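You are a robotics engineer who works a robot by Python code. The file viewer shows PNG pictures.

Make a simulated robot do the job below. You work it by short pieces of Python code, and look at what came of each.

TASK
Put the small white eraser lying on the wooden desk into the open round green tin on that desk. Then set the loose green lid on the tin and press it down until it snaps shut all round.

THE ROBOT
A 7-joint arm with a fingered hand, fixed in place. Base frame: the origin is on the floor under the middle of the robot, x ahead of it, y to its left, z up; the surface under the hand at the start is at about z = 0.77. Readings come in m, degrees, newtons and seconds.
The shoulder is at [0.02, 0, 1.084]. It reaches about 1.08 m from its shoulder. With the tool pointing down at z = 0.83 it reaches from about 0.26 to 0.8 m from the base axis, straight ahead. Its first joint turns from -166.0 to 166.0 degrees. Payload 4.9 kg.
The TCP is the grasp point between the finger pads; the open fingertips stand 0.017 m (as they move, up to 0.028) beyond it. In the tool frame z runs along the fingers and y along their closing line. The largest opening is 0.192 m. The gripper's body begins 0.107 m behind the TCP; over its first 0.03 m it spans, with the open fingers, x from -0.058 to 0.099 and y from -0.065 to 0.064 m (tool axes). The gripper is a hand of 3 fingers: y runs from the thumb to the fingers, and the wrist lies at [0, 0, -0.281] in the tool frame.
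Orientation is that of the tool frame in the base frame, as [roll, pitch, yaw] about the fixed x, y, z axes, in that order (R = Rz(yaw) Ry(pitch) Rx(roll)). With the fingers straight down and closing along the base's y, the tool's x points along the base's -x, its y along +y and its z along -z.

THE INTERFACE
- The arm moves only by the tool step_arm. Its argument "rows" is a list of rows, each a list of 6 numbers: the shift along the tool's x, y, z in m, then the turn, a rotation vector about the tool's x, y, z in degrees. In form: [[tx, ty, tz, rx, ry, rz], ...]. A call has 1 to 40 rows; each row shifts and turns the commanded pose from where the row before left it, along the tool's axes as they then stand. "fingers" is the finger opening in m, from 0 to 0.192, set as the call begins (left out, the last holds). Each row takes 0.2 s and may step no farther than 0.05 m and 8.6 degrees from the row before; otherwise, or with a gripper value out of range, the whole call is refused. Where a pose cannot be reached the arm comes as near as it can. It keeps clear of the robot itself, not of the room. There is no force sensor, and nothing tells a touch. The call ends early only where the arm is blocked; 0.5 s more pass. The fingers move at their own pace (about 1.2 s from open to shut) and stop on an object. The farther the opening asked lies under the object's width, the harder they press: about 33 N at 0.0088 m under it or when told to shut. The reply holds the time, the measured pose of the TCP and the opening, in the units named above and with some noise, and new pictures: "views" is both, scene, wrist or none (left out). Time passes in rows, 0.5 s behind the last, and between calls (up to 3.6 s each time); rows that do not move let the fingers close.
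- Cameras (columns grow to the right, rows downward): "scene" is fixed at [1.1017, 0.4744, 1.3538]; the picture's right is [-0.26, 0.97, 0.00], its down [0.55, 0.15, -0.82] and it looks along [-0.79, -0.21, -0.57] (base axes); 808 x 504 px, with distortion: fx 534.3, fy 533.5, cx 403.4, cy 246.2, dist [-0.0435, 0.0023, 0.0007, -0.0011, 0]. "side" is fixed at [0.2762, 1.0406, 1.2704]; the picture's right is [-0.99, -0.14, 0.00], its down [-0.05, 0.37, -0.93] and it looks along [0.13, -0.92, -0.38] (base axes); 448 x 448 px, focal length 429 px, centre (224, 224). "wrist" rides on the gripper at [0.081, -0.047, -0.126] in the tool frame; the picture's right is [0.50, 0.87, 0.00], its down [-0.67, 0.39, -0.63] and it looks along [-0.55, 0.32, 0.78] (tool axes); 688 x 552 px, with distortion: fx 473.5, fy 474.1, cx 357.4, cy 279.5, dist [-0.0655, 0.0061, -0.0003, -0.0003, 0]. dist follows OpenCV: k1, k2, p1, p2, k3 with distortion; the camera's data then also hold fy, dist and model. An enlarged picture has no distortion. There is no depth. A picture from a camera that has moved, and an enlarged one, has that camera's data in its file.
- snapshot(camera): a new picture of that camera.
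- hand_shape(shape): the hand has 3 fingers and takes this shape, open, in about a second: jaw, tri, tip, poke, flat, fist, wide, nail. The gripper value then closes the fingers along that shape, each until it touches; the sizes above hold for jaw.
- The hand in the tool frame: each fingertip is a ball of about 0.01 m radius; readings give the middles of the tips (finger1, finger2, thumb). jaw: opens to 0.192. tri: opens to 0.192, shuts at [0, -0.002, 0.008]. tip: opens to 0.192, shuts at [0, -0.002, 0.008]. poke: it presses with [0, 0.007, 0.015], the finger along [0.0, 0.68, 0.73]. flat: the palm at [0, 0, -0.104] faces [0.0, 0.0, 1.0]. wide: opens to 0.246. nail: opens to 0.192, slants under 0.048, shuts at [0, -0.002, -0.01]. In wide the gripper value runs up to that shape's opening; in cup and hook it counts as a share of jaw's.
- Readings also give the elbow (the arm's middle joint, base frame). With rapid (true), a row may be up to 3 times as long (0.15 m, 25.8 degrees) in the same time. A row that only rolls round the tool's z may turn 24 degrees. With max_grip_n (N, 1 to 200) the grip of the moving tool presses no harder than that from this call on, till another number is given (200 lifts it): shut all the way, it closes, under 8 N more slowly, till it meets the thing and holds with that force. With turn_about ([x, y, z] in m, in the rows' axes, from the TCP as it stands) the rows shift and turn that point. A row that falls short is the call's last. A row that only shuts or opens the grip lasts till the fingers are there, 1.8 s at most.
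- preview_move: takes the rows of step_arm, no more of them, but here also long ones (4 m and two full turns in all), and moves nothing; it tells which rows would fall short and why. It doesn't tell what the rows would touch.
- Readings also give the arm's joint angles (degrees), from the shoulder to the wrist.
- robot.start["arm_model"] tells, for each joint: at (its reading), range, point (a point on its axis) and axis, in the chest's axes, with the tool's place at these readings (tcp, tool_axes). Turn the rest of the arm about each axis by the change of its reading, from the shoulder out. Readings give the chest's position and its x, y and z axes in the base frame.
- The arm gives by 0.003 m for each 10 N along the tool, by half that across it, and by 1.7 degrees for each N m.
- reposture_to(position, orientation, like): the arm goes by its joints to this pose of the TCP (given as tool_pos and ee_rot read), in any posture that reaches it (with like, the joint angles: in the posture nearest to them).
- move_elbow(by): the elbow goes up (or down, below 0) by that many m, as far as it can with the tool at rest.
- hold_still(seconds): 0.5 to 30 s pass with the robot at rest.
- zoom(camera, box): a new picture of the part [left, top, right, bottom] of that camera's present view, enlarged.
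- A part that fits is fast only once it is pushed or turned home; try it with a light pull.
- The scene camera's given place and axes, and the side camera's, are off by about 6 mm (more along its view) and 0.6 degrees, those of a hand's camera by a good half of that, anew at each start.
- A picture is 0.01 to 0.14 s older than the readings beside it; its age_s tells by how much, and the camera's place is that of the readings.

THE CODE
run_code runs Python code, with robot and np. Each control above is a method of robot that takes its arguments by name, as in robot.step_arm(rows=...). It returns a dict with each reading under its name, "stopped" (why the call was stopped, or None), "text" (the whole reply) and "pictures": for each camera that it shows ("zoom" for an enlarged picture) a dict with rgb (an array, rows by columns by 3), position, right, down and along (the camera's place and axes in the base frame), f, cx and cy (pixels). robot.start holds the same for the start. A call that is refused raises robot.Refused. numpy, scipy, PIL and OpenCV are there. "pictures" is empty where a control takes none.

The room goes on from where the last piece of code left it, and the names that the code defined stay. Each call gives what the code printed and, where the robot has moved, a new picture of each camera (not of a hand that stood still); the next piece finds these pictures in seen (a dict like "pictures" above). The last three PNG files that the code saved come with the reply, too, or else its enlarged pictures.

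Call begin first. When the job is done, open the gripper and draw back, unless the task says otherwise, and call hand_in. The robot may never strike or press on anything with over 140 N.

Request:
begin()

```text
The code runs in /workdir/runs/start0.
t: 0.0
tool_pos: [0.2488, 0.3496, 1.1161]
ee_rot: [180.0, 0.1, -180.0]
finger_gap: 0.1917
shape: jaw
fingertips: [[0.0913, 0.0527, 0.008], [-0.091, 0.0532, 0.0083], [0.0003, -0.106, 0.0086]]
joint angles: [-66.1, -12.9, 10.7, 103.7, 0.0, 78.5, -23.9]
elbow: [0.0197, -0.0068, 1.4427]
chest position: [0.001, -0.0001, 1.0841]
chest axes: [[1.0, 0.0, 0.0], [0.0, 1.0, -0.0001], [0.0, 0.0001, 1.0]]
at 0 s; pictures: scene, wrist, side
```

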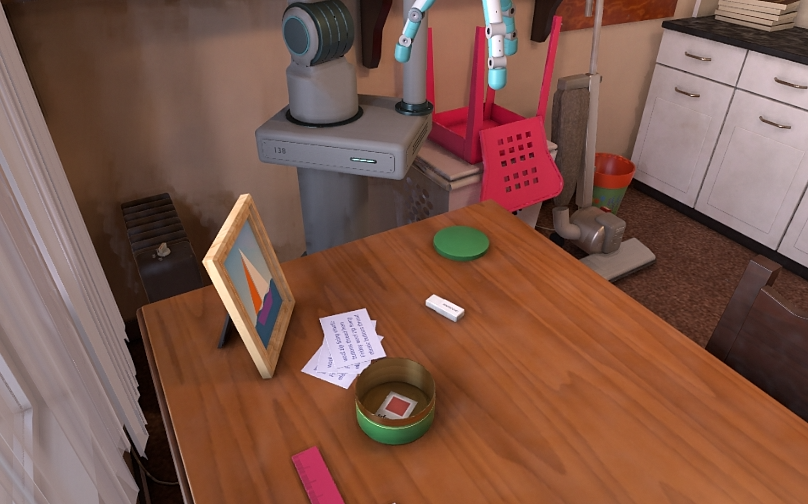

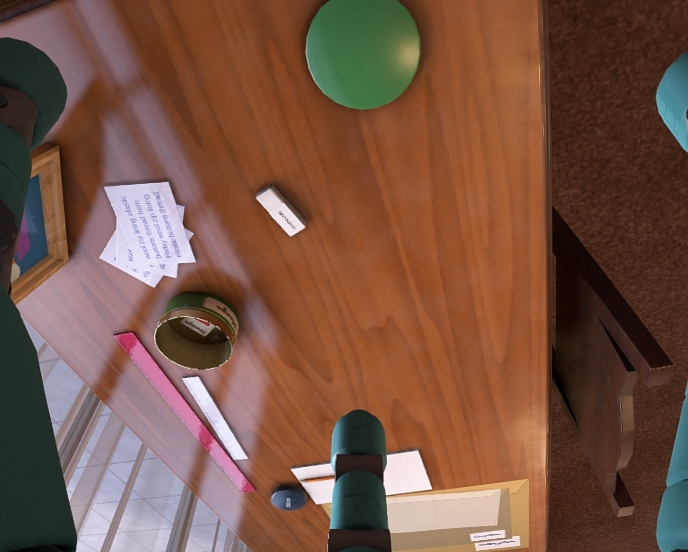

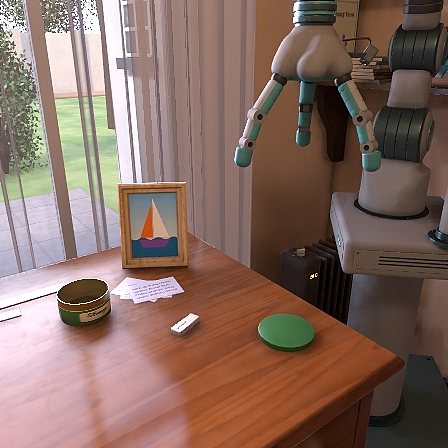

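```python
import numpy as np, cv2
from PIL import Image
print(robot.start.keys())
for k,v in robot.start['pictures'].items():
    print(k,{a:(b if a!='rgb' else b.shape) for a,b in v.items()})
print(robot.start['arm_model'])
z1=robot.zoom(camera='scene',box=[330,340,460,460])
z2=robot.zoom(camera='scene',box=[400,200,520,340])
z3=robot.zoom(camera='side',box=[40,260,130,340])
print({a:(b if a!='rgb' else b.shape) for a,b in z1['pictures']['zoom'].items()})
```

```text
dict_keys(['stopped', 'text', 't', 'tool_pos', 'ee_rot', 'finger_gap', 'shape', 'fingertips', 'joint angles', 'elbow', 'chest position', 'chest axes', 'pictures', 'arm_model'])
scene {'position': array([1.1017, 0.4744, 1.3538]), 'right': array([-0.2578,  0.9662,  0.    ]), 'down': array([ 0.5511,  0.147 , -0.8214]), 'along': array([-0.7937, -0.2117, -0.5703]), 'f': 534.3, 'cx': 403.4, 'cy': 246.2, 'fy': 533.5, 'dist': array([-0.0435,  0.0023,  0.0007, -0.0011,  0.    ]), 'model': 'radial', 'age_s': 0.055, 'rgb': (504, 808, 3)}
wrist {'position': array([0.1693, 0.3027, 1.2412]), 'right': array([-0.4991,  0.8665, -0.001 ]), 'down': array([0.6721, 0.3879, 0.6307]), 'along': array([ 0.5469,  0.3141, -0.776 ]), 'f': 473.5, 'cx': 357.4, 'cy': 279.5, 'fy': 474.1, 'dist': array([-0.0655,  0.0061, -0.0003, -0.0003,  0.    ]), 'model': 'radial', 'age_s': 0.055, 'rgb': (552, 688, 3)}
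side {'position': array([0.2762, 1.0406, 1.2704]), 'right': array([-0.9895, -0.1445,  0.    ]), 'down': array([-0.0547,  0.3745, -0.9256]), 'along': array([ 0.1337, -0.9159, -0.3785]), 'f': 429.4, 'cx': 224.0, 'cy': 224.0, 'age_s': 0.039, 'rgb': (448, 448, 3)}
{'at': [-66.13, -12.9, 10.71, 103.75, 0.0, 78.45, -23.87], 'range': [[-164.0, 164.0], [-84.0, 118.0], [-26.0, 95.0], [2.0, 147.0], [-164.0, 164.0], [-115.0, 115.0], [-172.0, 172.0]], 'point': [[0.02, -0.0001, -0.1732], [0.02, -0.0001, 0.0002], [0.0036, -0.037, 0.1765], [0.0168, -0.0072, 0.3588], [0.0735, 0.1209, 0.3706], [0.2495, 0.3499, 0.3133], [0.2495, 0.3499, 0.2433]], 'axis': [[0.0, 0.0001, -1.0], [-0.9145, 0.4047, 0.0], [-0.9145, 0.4047, 0.0], [-0.9145, 0.4047, 0.0], [0.3965, 0.8959, -0.2002], [-0.9145, 0.4047, 0.0], [0.0, 0.0, -1.0]], 'slides': [False, False, False, False, False, False, False], 'tcp': [0.2495, 0.3499, 0.0321], 'tool_axes': [[-1.0, -0.0001, 0.0], [-0.0001, 1.0, 0.0], [0.0, 0.0, -1.0]]}
{'position': array([1.1017, 0.4744, 1.3538]), 'right': array([-0.2578,  0.9662,  0.    ]), 'down': array([ 0.5511,  0.147 , -0.8214]), 'along': array([-0.7937, -0.2117, -0.5703]), 'f': 2225.8, 'cx': 438.7, 'cy': -391.7, 'age_s': 0.055, 'rgb': (507, 808, 3)}
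at 0 s; pictures: 002_zoom.png, 003_zoom.png, 004_zoom.png
```

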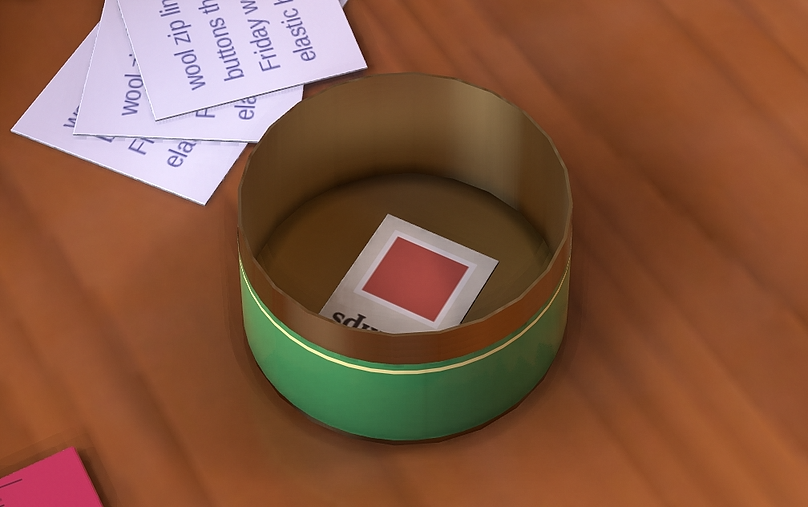

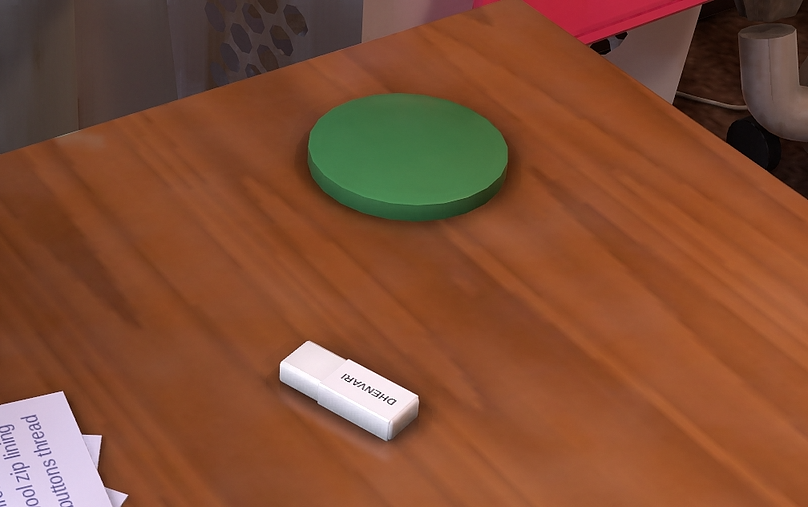

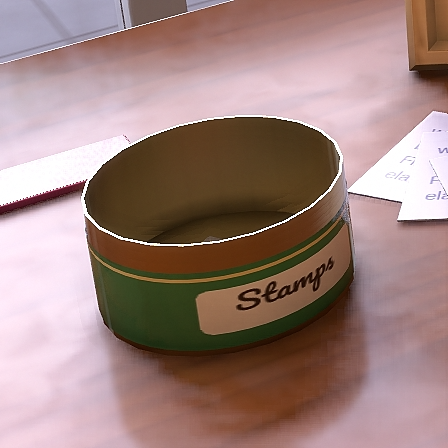

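```python
from scipy.spatial.transform import Rotation as Rot
from scipy.optimize import least_squares
def ray(c,u,v):
    fy=c.get('fy',c['f'])
    if 'dist' in c:
        K=np.array([[c['f'],0,c['cx']],[0,fy,c['cy']],[0,0,1]])
        x,y=cv2.undistortPoints(np.array([[[u,v]]],float),K,np.array(c['dist'],float))[0,0]
    else:
        x,y=(u-c['cx'])/c['f'],(v-c['cy'])/fy
    d=np.array(c['along'])+x*np.array(c['right'])+y*np.array(c['down'])
    return np.array(c['position']),d/np.linalg.norm(d)
def proj(c,P):
    P=np.atleast_2d(P)-np.array(c['position'])
    x=P@c['right']/(P@c['along']); y=P@c['down']/(P@c['along'])
    if 'dist' in c:
        k1,k2,p1,p2,k3=c['dist']; r2=x*x+y*y
        s=1+k1*r2+k2*r2**2+k3*r2**3
        x,y=x*s+2*p1*x*y+p2*(r2+2*x*x), y*s+p1*(r2+2*y*y)+2*p2*x*y
    return np.stack([c['f']*x+c['cx'],c.get('fy',c['f'])*y+c['cy']],-1)
def onz(c,u,v,z):
    o,d=ray(c,u,v); return o+d*(z-o[2])/d[2]
def tri(obs):
    A=np.zeros((3,3));b=np.zeros(3);rs=[]
    for c,u,v in obs:
        o,d=ray(c,u,v);M=np.eye(3)-np.outer(d,d);A+=M;b+=M@o;rs.append((o,M))
    p=np.linalg.solve(A,b)
    return p,[round(float(np.linalg.norm(M@(p-o))),4) for o,M in rs]
S0=robot.start['pictures']
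np.set_printoptions(precision=4,suppress=True)
print('lid',tri([(S0['scene'],461.5,240),(S0['wrist'],363,51),(S0['side'],286,329)]))
print('eraser',tri([(S0['scene'],445,304),(S0['wrist'],281,211),(S0['side'],185,321)]))
print('tin',tri([(S0['scene'],395.5,389),(S0['wrist'],195,339),(S0['side'],82.5,291)]))
z4=robot.zoom(camera='wrist',box=[240,170,330,250])
z5=robot.zoom(camera='wrist',box=[140,275,260,385])
z6=robot.zoom(camera='side',box=[245,295,325,365])
```

```text
lid (array([0.2585, 0.3616, 0.7834]), [0.0026, 0.0021, 0.001])
eraser (array([0.4497, 0.3671, 0.7845]), [0.0033, 0.0025, 0.0018])
tin (array([0.6641, 0.3438, 0.8165]), [0.0038, 0.0033, 0.0035])
at 0 s; pictures: 005_zoom.png, 006_zoom.png, 007_zoom.png
```

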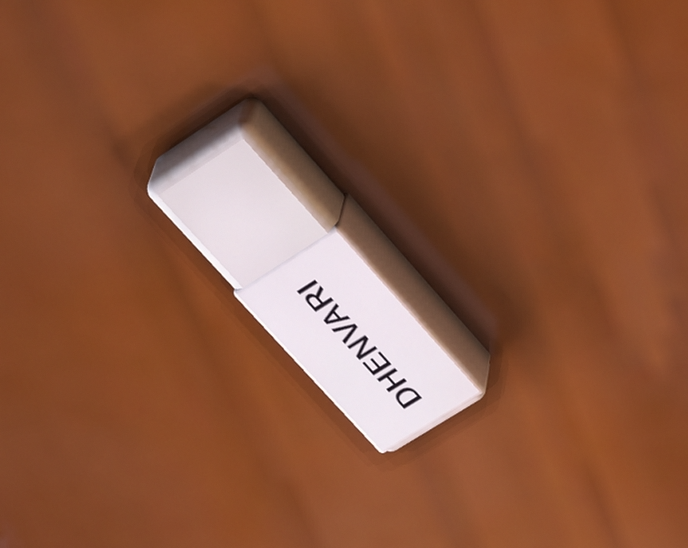

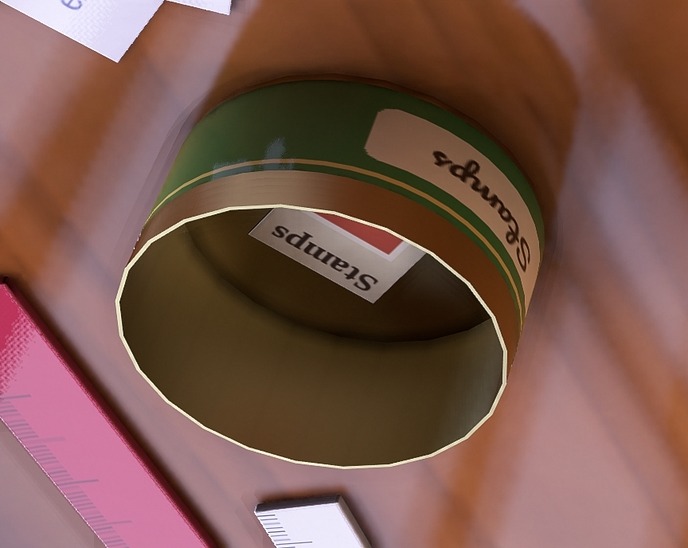

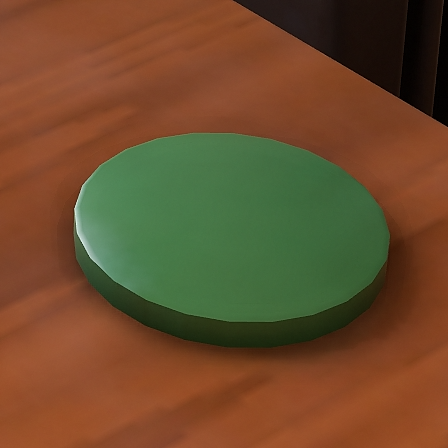

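```python
Z=lambda r:r['pictures']['zoom']
c1,c2,c3,c4,c5,c6=[Z(z) for z in (z1,z2,z3,z4,z5,z6)]
def circ(P):
    P=np.array(P)[:,:2]
    r=least_squares(lambda q:np.linalg.norm(P-q[:2],axis=1)-q[2],[*P.mean(0),0.05])
    return r.x,np.std(r.fun)
print('tin rim')
for z in (0.81,0.8165,0.82):
    print(z,circ([onz(c1,u,v,z) for u,v in [(238,198),(252,150),(305,92),(400,72),(490,91),(555,145),(573,205),(552,262),(478,320),(390,335),(300,306),(250,252)]]),
     circ([onz(c5,u,v,z) for u,v in [(117,305),(125,266),(190,216),(280,205),(380,229),(470,290),(506,355),(495,412),(432,457),(345,467),(255,450),(160,392)]]),
     circ([onz(c3,u,v,z) for u,v in [(82,200),(105,160),(170,126),(250,116),(320,132),(343,165),(315,204),(250,234),(180,245),(110,234)]]))
print('lid')
for z in (0.78,0.7834,0.787):
    print(z,circ([onz(c2,u,v,z) for u,v in [(308,145),(320,118),(365,97),(410,93),(470,108),(503,135),(508,160),(490,187),(440,204),(400,205),(340,185)]]),
     circ([onz(c6,u,v,z) for u,v in [(75,208),(98,167),(150,141),(210,132),(300,149),(365,186),(389,232),(370,283),(315,313),(245,321),(145,298),(90,255)]]))
print('eraser corners')
print(tri([(c2,309,341),(c4,245,128)]))
print(tri([(c2,280,362),(c4,152,192)]))
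print(tri([(c2,390,421),(c4,384,452)]))
print(tri([(c2,418,397),(c4,484,394)]))
print('paper', tri([(c1,206,205),(S0['wrist'],153.5,287.5)]), tri([(c1,367,69),(S0['wrist'],196.3,261.5)]))
```

```text
tin rim
0.81 (array([0.6561, 0.3444, 0.0518]), np.float64(0.0006733241822250279)) (array([0.6795, 0.3432, 0.0513]), np.float64(0.0006488423031489786)) (array([0.6735, 0.3257, 0.0513]), np.float64(0.0005811947247894983))
0.8165 (array([0.6614, 0.346 , 0.0512]), np.float64(0.0006652759895356779)) (array([0.6718, 0.3426, 0.0505]), np.float64(0.0006390615170393545)) (array([0.6679, 0.3358, 0.0506]), np.float64(0.0005729893257644731))
0.82 (array([0.6643, 0.3468, 0.0509]), np.float64(0.0006609423473183527)) (array([0.6677, 0.3423, 0.0501]), np.float64(0.0006337949399034037)) (array([0.6649, 0.3412, 0.0502]), np.float64(0.0005685710339817547))
lid
0.78 (array([0.2562, 0.3639, 0.053 ]), np.float64(0.00040677051871172547)) (array([0.2575, 0.3569, 0.0523]), np.float64(0.00026697806651951794))
0.7834 (array([0.2612, 0.3645, 0.0527]), np.float64(0.0004043602367953919)) (array([0.2576, 0.3616, 0.0519]), np.float64(0.0002651270766619164))
0.787 (array([0.2665, 0.3652, 0.0524]), np.float64(0.0004018081735898088)) (array([0.2577, 0.3666, 0.0516]), np.float64(0.0002631672050479994))
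eraser corners
(array([0.4294, 0.3453, 0.7823]), [0.002, 0.002])
(array([0.4475, 0.3363, 0.7826]), [0.0015, 0.0015])
(array([0.4743, 0.3908, 0.7828]), [0.0024, 0.0024])
(array([0.4554, 0.4003, 0.7826]), [0.0022, 0.0022])
paper (array([0.6453, 0.2703, 0.7711]), [0.0026, 0.0026]) (array([0.5746, 0.3058, 0.7724]), [0.0018, 0.0018])
at 0 s; pictures: none, as the robot has not moved
```

```python
R0=np.diag([-1.,1.,-1.])
def Ryaw(psi): return Rot.from_euler('z',psi,degrees=True).as_matrix()@R0
def Rof(r): return Rot.from_euler('xyz',r['ee_rot'],degrees=True).as_matrix()
class St: pass
st=St(); st.p=np.array([0.2495,0.3499,1.1161]); st.R=R0.copy(); st.last=robot.start
LOG=[]
def brief(r):
    print('t',r['t'],'pos',r['tool_pos'],'rot',r['ee_rot'],'gap',r['finger_gap'],'stop',r['stopped'],'err(mm)',np.round((np.array(r['tool_pos'])-st.p)*1000,1))
def plan(p,R,step,astep,p0=None,Rr=None):
    p0=st.p if p0 is None else p0; Rr=st.R if Rr is None else Rr
    rv=Rot.from_matrix(Rr.T@R).as_rotvec()
    n=max(1,int(np.ceil(max(np.linalg.norm(p-p0)/step,np.degrees(np.linalg.norm(rv))/astep)-1e-9)))
    rows=[];Rc=Rr.copy()
    for i in range(n):
        rows.append([*(Rc.T@((p-p0)/n)),*np.degrees(rv/n)])
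        Rc=Rc@Rot.from_rotvec(rv/n).as_matrix()
    return [[float(x) for x in r] for r in rows]
def go(p=None,R=None,step=0.025,astep=6,pad=0,quiet=False,**kw):
    p=st.p.copy() if p is None else np.array(p,float)
    R=st.R.copy() if R is None else (Ryaw(R) if np.isscalar(R) else R)
    rows=plan(p,R,step,astep)+[[0.]*6]*pad
    while rows:
        k=dict(kw)
        if len(rows)>40: k.pop('views',None)
        r=robot.step_arm(rows=rows[:40],**k); rows=rows[40:]
        if r['stopped']: print('STOPPED',r['text']); break
    st.p=p;st.R=R;st.last=r
    if not quiet: brief(r)
    return r
for g in (0.15,0.12,0.104,0.09,0.06,0.035,0.021):
    r=go(fingers=g,pad=3,quiet=True); print(g,r['finger_gap'],r['fingertips'],r['tool_pos'],r['ee_rot'])
print(r['text'])
for u,v in [(266,378),(295,303)]: print(onz(S0['scene'],u,v,0.771))
print(tri([(S0['scene'],204,261),(S0['side'],119,184)]),tri([(S0['scene'],248,194),(S0['side'],186,183)]))
za=robot.zoom(camera='side',box=[220,0,400,180])
```

```text
0.15 0.1485 [[0.0737, 0.0423, 0.0081], [-0.0737, 0.0422, 0.0072], [0.0009, -0.0851, 0.0087]] [0.2488, 0.3495, 1.1161] [180.0, 0.1, -180.0]
0.12 0.1189 [[0.0604, 0.0352, 0.0083], [-0.0601, 0.0347, 0.0077], [-0.0002, -0.0692, 0.0079]] [0.2488, 0.3495, 1.1161] [180.0, 0.1, -180.0]
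0.104 0.1038 [[0.0531, 0.0308, 0.0082], [-0.0536, 0.0312, 0.0079], [-0.0001, -0.0617, 0.0083]] [0.2488, 0.3495, 1.1161] [180.0, 0.1, -180.0]
0.09 0.0885 [[0.0469, 0.0269, 0.0071], [-0.0467, 0.0269, 0.008], [0.0001, -0.0537, 0.0079]] [0.2488, 0.3495, 1.1161] [180.0, 0.1, -180.0]
0.06 0.0595 [[0.0338, 0.0199, 0.0082], [-0.0338, 0.0189, 0.0085], [-0.0003, -0.0402, 0.0079]] [0.2488, 0.3495, 1.1161] [180.0, 0.1, -180.0]
0.035 0.0348 [[0.0235, 0.0137, 0.008], [-0.0239, 0.0145, 0.0082], [0.0002, -0.0273, 0.008]] [0.2488, 0.3495, 1.1161] [180.0, 0.1, -180.0]
0.021 0.0213 [[0.0173, 0.0107, 0.0071], [-0.0168, 0.0105, 0.0078], [0.0006, -0.0202, 0.008]] [0.2488, 0.3495, 1.116] [180.0, 0.1, -180.0]
t: 11.2
tool_pos: [0.2488, 0.3495, 1.116]
ee_rot: [180.0, 0.1, -180.0]
finger_gap: 0.0213
shape: jaw
fingertips: [[0.0173, 0.0107, 0.0071], [-0.0168, 0.0105, 0.0078], [0.0006, -0.0202, 0.008]]
joint angles: [-66.1, -12.9, 10.7, 103.7, 0.0, 78.5, -23.9]
elbow: [0.0197, -0.0068, 1.4427]
joints allow a turn about the tool's z of: [190.0, -140.0]
chest position: [0.001, -0.0001, 1.0841]
chest axes: [[1.0, 0.0, 0.0], [0.0, 1.0, -0.0001], [0.0, 0.0001, 1.0]]
[0.6572 0.1546 0.771 ]
[0.497  0.1268 0.771 ]
(array([0.6639, 0.1084, 0.9728]), [0.0001, 0.0001]) (array([0.5067, 0.0833, 0.9756]), [0.0011, 0.0011])
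at 11 s; pictures: scene, wrist, side, 015_zoom.png
```

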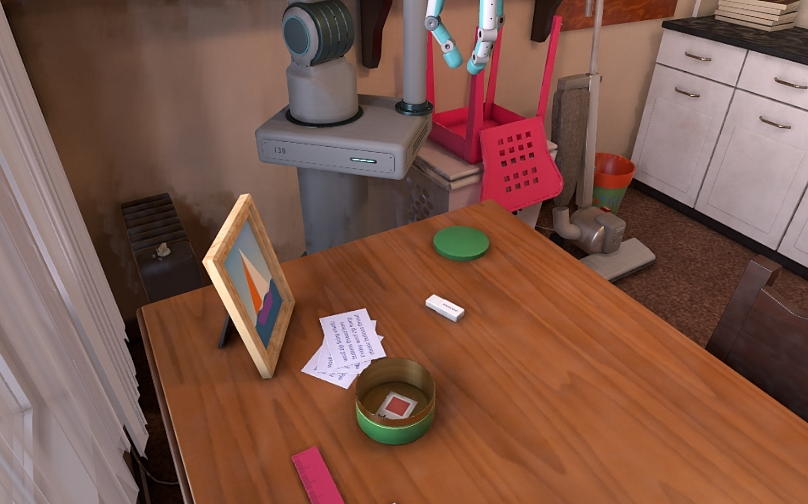

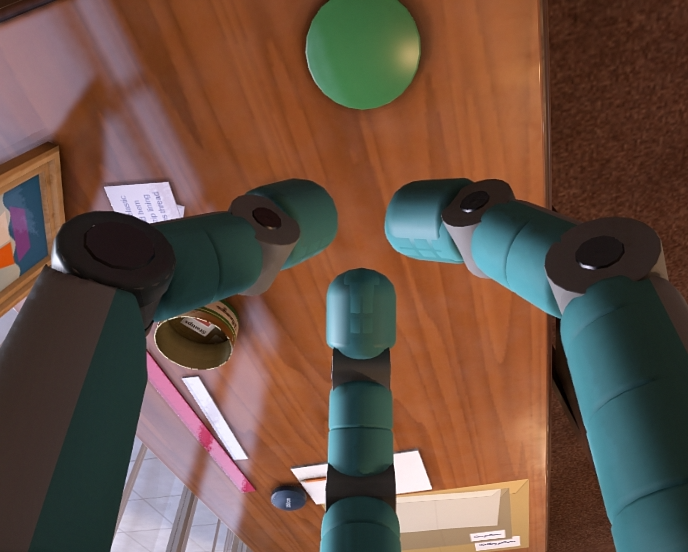

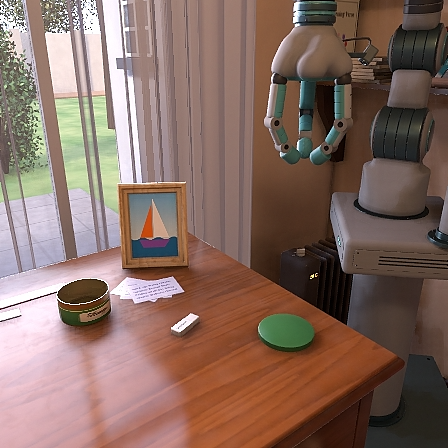

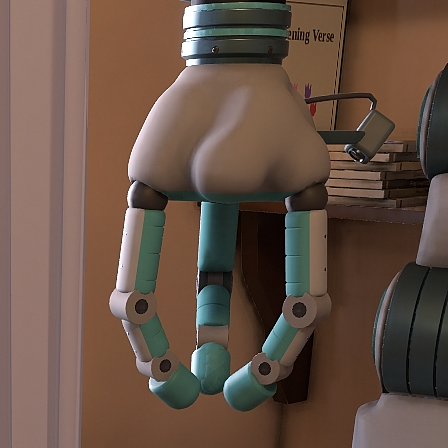

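```python
ims=[]
for sh in ('tip','tri','nail'):
    r=robot.hand_shape(shape=sh); print(sh,r['finger_gap'],r['fingertips'])
    row=[]
    for g in (0.104,0.035,0.0):
        r=go(fingers=g,pad=5,quiet=True); print(' ',g,r['finger_gap'],r['fingertips'])
        zz=Z(robot.zoom(camera='side',box=[245,65,375,195])); row.append(zz['rgb'])
    ims.append(np.hstack(row))
Image.fromarray(np.vstack(ims)).save('shapes.png')
```

```text
tip 0.1816 [[0.0896, 0.0512, 0.0078], [-0.0899, 0.052, 0.0079], [0.0008, -0.1057, 0.0077]]
  0.104 0.1034 [[0.054, 0.0312, 0.0079], [-0.0539, 0.0313, 0.0073], [0.0002, -0.0618, 0.0077]]
  0.035 0.0335 [[0.0237, 0.0139, 0.0084], [-0.024, 0.0137, 0.0081], [-0.0002, -0.0273, 0.0075]]
  0.0 0.0001 [[0.0068, 0.0047, 0.0075], [-0.007, 0.0047, 0.0082], [-0.0001, -0.0066, 0.0074]]
tri 0.1806 [[0.082, 0.0476, 0.0125], [-0.0827, 0.0471, 0.0124], [0.0006, -0.0996, 0.0103]]
  0.104 0.103 [[0.0525, 0.0314, 0.0072], [-0.0526, 0.0304, 0.0066], [0.0001, -0.0615, 0.0081]]
  0.035 0.0348 [[0.0227, 0.0131, 0.0079], [-0.0232, 0.0131, 0.0082], [0.0003, -0.0269, 0.0069]]
  0.0 0.0 [[0.0072, 0.0039, 0.0085], [-0.007, 0.0042, 0.0085], [0.0003, -0.0062, 0.007]]
nail 0.1845 [[0.0872, 0.0513, 0.0094], [-0.087, 0.0512, 0.0099], [-0.0002, -0.0991, 0.0115]]
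  0.104 0.1036 [[0.0531, 0.0312, 0.0076], [-0.0528, 0.0312, 0.0061], [-0.0002, -0.0615, 0.0087]]
  0.035 0.0344 [[0.0232, 0.0145, -0.0107], [-0.0231, 0.0147, -0.0101], [0.0003, -0.0275, -0.0101]]
  0.0 0.0 [[0.007, 0.0042, -0.0108], [-0.0073, 0.0041, -0.0108], [0.0002, -0.0069, -0.0114]]
at 38 s; pictures: scene, wrist, side, shapes.png
```

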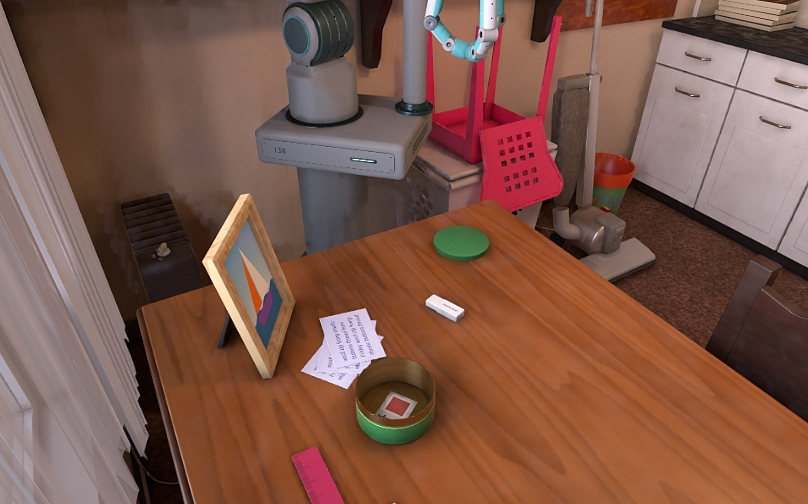

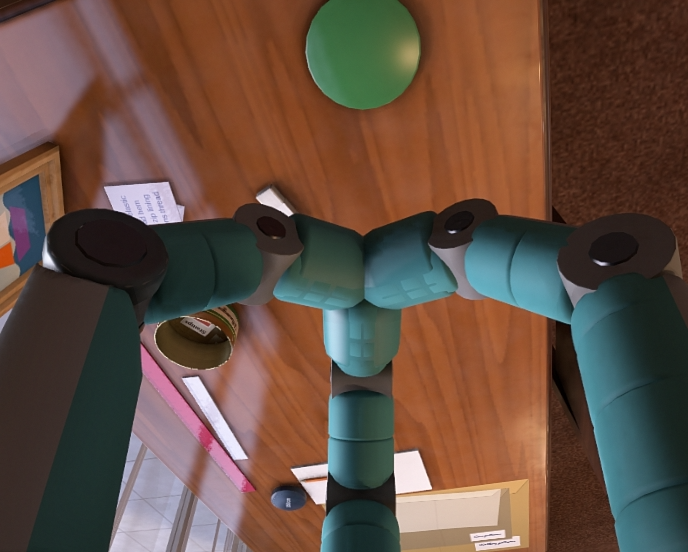

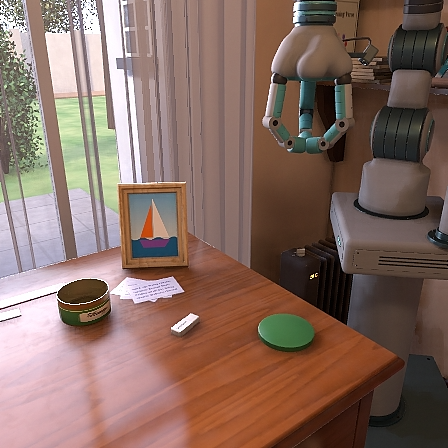

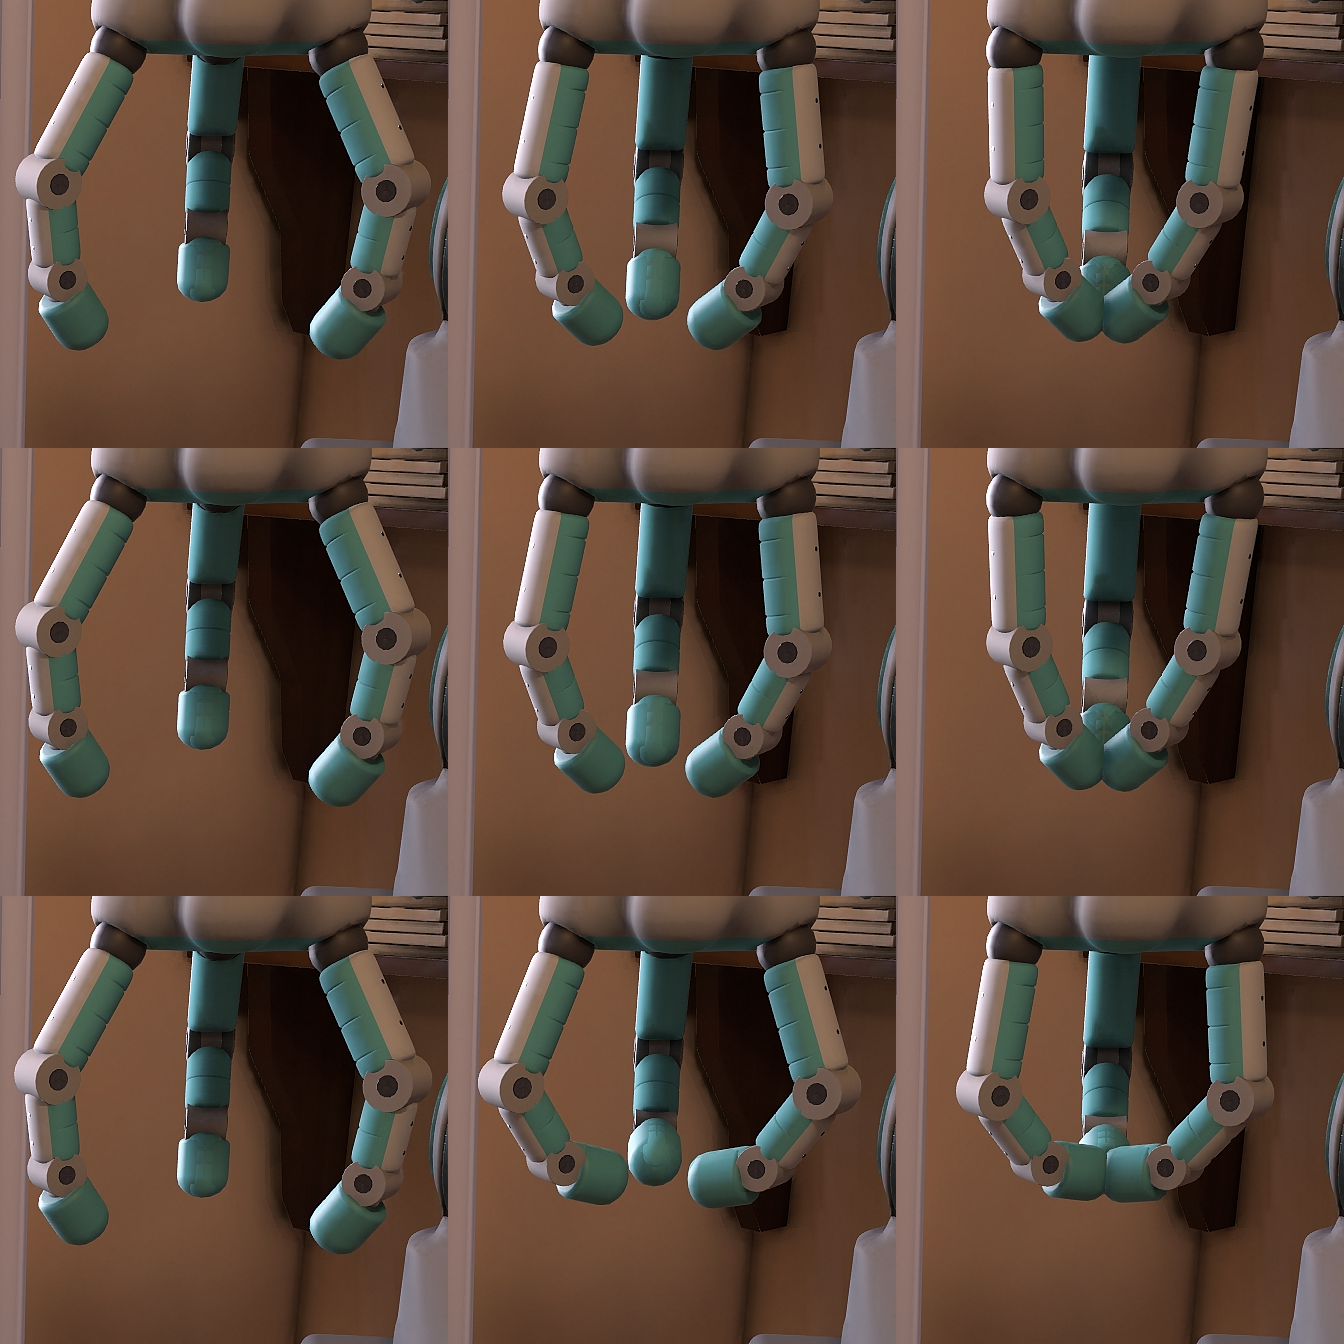

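```python
r=robot.hand_shape(shape='jaw')
V=[]
def grab(tag=''):
    r=robot.hold_still(seconds=0.5)
    s=robot.snapshot(camera='wrist')
    c=s['pictures']['wrist']; c=dict(c)
    c['tp']=np.array(r['tool_pos']); c['tR']=Rof(r); c['tag']=tag; c['cp']=st.p.copy(); c['cR']=st.R.copy(); c['j']=r['joint angles']
    V.append(c); return c
go(fingers=0.192,pad=2)
grab('start')
for p,psi in [([0.33,0.36,1.0],0),([0.45,0.37,0.95],50),([0.45,0.37,0.95],-10),([0.55,0.37,0.98],-60),([0.55,0.37,0.98],-120),([0.55,0.37,0.98],-180)]:
    go(p,psi,step=0.03,astep=8); c=grab(); print(c['j'])
print({a:b for a,b in V[-1].items() if a!='rgb'})
Image.fromarray(np.vstack([np.hstack([v['rgb'] for v in V[1:4]]),np.hstack([v['rgb'] for v in V[4:7]])])).save('m.png')
```

```text
t 39.3 pos [0.2488, 0.3495, 1.1161] rot [180.0, 0.1, -180.0] gap 0.1913 stop None err(mm) [-0.7 -0.4  0. ]
t 41.4 pos [0.3291, 0.3611, 1.0003] rot [180.0, 0.0, -180.0] gap 0.1913 stop None err(mm) [-0.9  1.1  0.3]
[-57.7, -2.7, 16.8, 101.8, 0.0, 64.0, -32.3]
t 43.7 pos [0.4484, 0.3701, 0.9505] rot [-179.9, -0.2, -130.1] gap 0.1913 stop None err(mm) [-1.6  0.1  0.5]
[-47.7, 14.3, 17.0, 86.7, -0.2, 62.2, -91.9]
t 46.3 pos [0.4499, 0.3697, 0.9498] rot [-179.7, 0.1, 169.7] gap 0.1913 stop None err(mm) [-0.1 -0.3 -0.2]
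[-47.7, 14.2, 17.3, 86.3, -0.2, 62.4, -32.1]
t 48.7 pos [0.5505, 0.3713, 0.9799] rot [-179.8, 0.1, 119.8] gap 0.1913 stop None err(mm) [ 0.5  1.3 -0.1]
[-41.1, 28.0, 11.9, 68.5, -0.2, 71.7, 11.1]
t 51.2 pos [0.5501, 0.3711, 0.9797] rot [-179.9, -0.2, 59.8] gap 0.1913 stop None err(mm) [ 0.1  1.1 -0.3]
[-40.9, 27.6, 12.3, 68.6, 0.2, 71.4, 70.9]
t 53.6 pos [0.5491, 0.3695, 0.9796] rot [-179.7, -0.1, -0.4] gap 0.1913 stop None err(mm) [-0.9 -0.5 -0.4]
[-40.9, 27.3, 12.7, 68.6, 0.1, 71.3, 131.0]
{'position': array([0.6331, 0.4147, 1.1068]), 'right': array([ 0.4987, -0.8668, -0.0015]), 'down': array([-0.6719, -0.3876,  0.6311]), 'along': array([-0.5476, -0.3136, -0.7757]), 'f': 473.5, 'cx': 357.4, 'cy': 279.5, 'fy': 474.1, 'dist': array([-0.0655,  0.0061, -0.0003, -0.0003,  0.    ]), 'model': 'radial', 'age_s': 0.029, 'tp': array([0.5491, 0.3695, 0.9797]), 'tR': array([[ 1.    , -0.0017,  0.    ],
       [-0.0017, -1.    ,  0.0052],
       [ 0.    , -0.0052, -1.    ]]), 'tag': '', 'cp': array([0.55, 0.37, 0.98]), 'cR': array([[ 1.,  0.,  0.],
       [ 0., -1.,  0.],
       [ 0.,  0., -1.]]), 'j': [-40.9, 27.3, 12.7, 68.6, 0.1, 71.3, 131.0]}
at 54 s; pictures: scene, wrist, side
```

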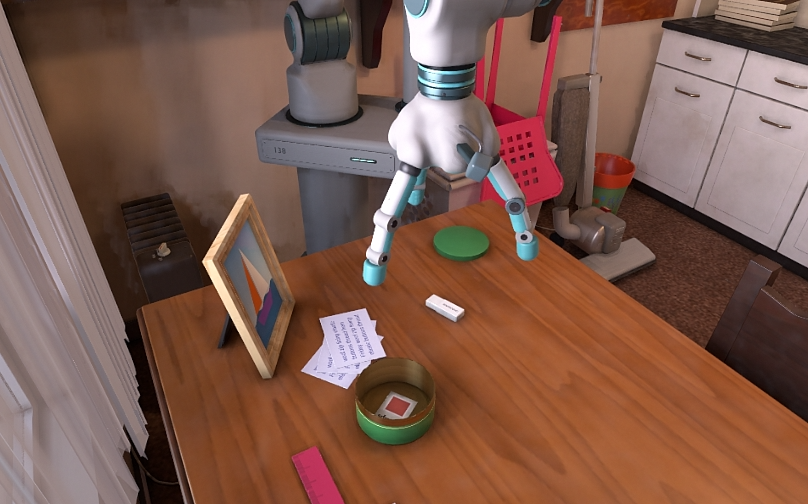

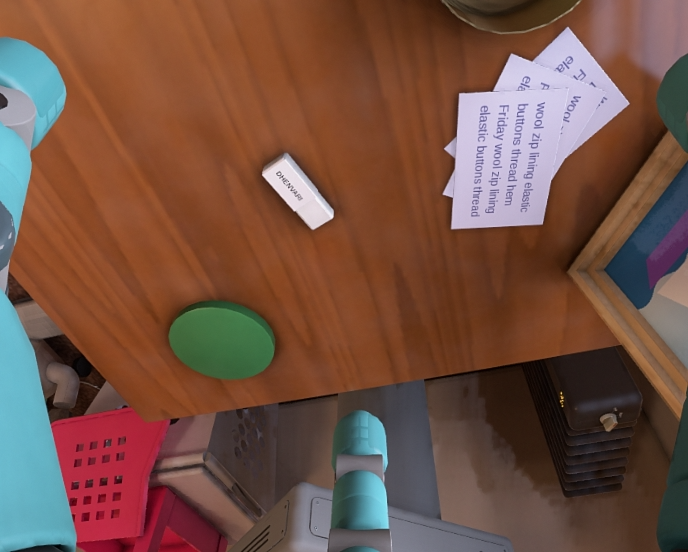

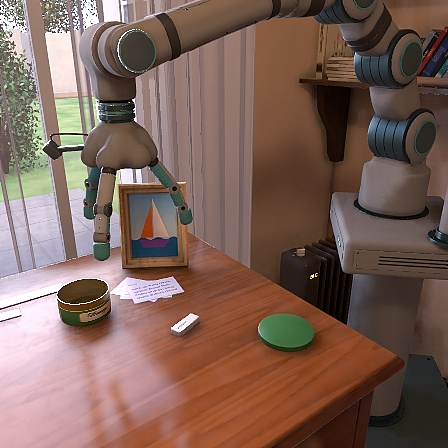

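View /workdir/runs/start0/m.png

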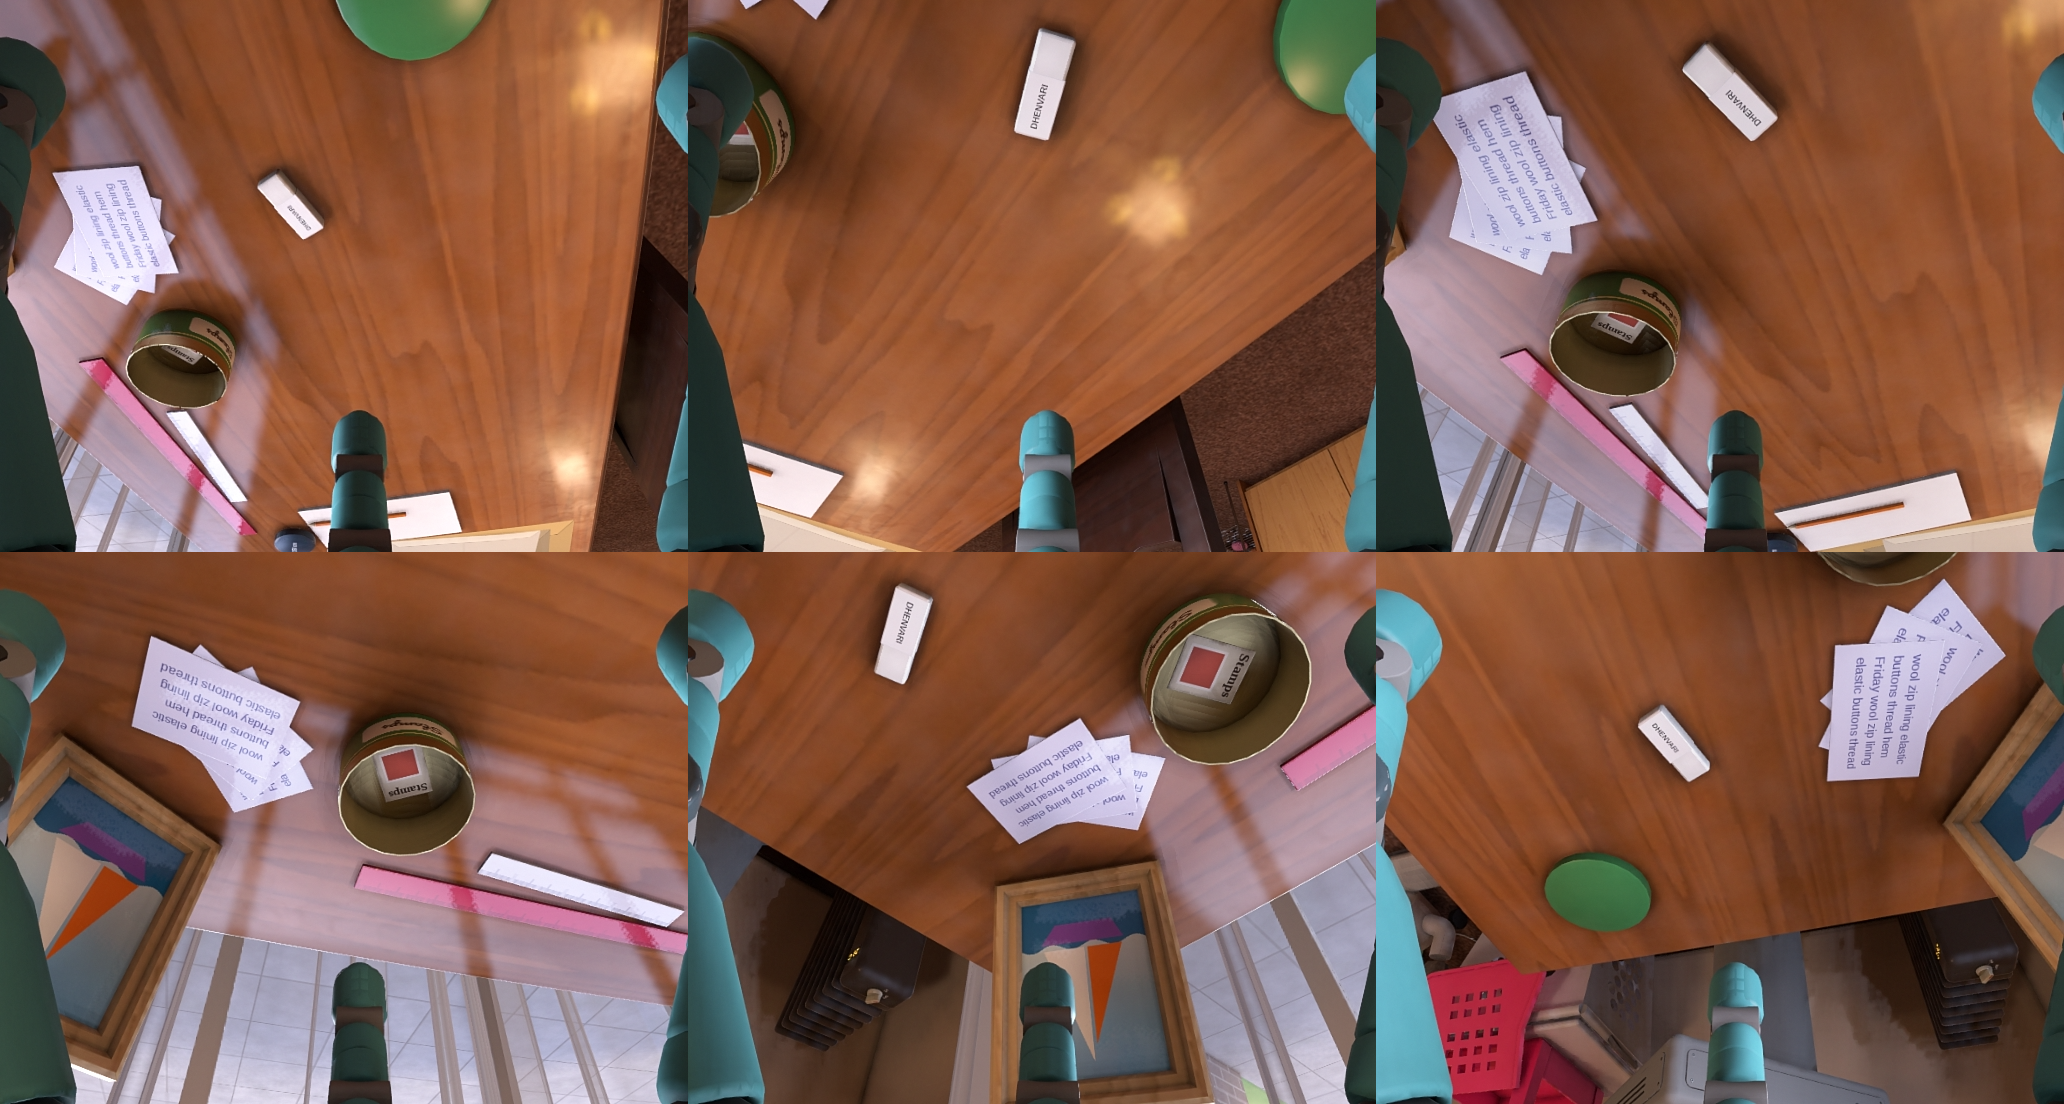

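```python
for p,psi in [([0.66,0.36,0.92],-180),([0.66,0.36,0.92],-130),([0.62,0.36,0.90],-80),([0.60,0.33,0.90],-20),([0.60,0.32,0.92],40),([0.52,0.33,0.90],-30)]:
    go(p,psi,step=0.03,astep=8); c=grab(); print(c['j'])
Image.fromarray(np.vstack([np.hstack([v['rgb'] for v in V[7:10]]),np.hstack([v['rgb'] for v in V[10:13]])])).resize((1548,828)).save('m2.png')
```

```text
t 55.6 pos [0.6605, 0.3572, 0.92] rot [-179.7, 0.1, -0.1] gap 0.1913 stop None err(mm) [ 0.5 -2.8  0. ]
[-34.5, 49.7, 7.4, 47.1, 0.2, 75.7, 124.6]
t 57.8 pos [0.6605, 0.3603, 0.92] rot [-179.9, 0.0, 50.2] gap 0.1913 stop None err(mm) [0.5 0.3 0. ]
[-34.7, 50.2, 7.3, 46.4, 0.1, 76.2, 74.7]
t 60.1 pos [0.6196, 0.3601, 0.9007] rot [179.7, -0.2, 100.2] gap 0.1913 stop None err(mm) [-0.4  0.1  0.7]
[-36.6, 41.0, 12.6, 57.5, 0.0, 68.7, 26.6]
t 62.7 pos [0.6006, 0.3311, 0.8998] rot [179.9, 0.3, 160.1] gap 0.1913 stop None err(mm) [ 0.6  1.1 -0.2]
[-35.6, 33.8, 15.6, 65.2, -0.1, 65.2, -34.3]
t 65.2 pos [0.5992, 0.3196, 0.9211] rot [-179.9, 0.3, -139.8] gap 0.1913 stop None err(mm) [-0.8 -0.4  1.1]
[-34.9, 31.8, 15.5, 66.0, -0.2, 66.6, -95.1]
t 67.8 pos [0.5206, 0.3303, 0.9013] rot [-179.9, 0.1, 149.6] gap 0.1913 stop None err(mm) [0.6 0.3 1.3]
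[-40.0, 20.8, 20.6, 79.3, -0.1, 59.4, -19.8]
at 68 s; pictures: scene, wrist, side, m2.png
```

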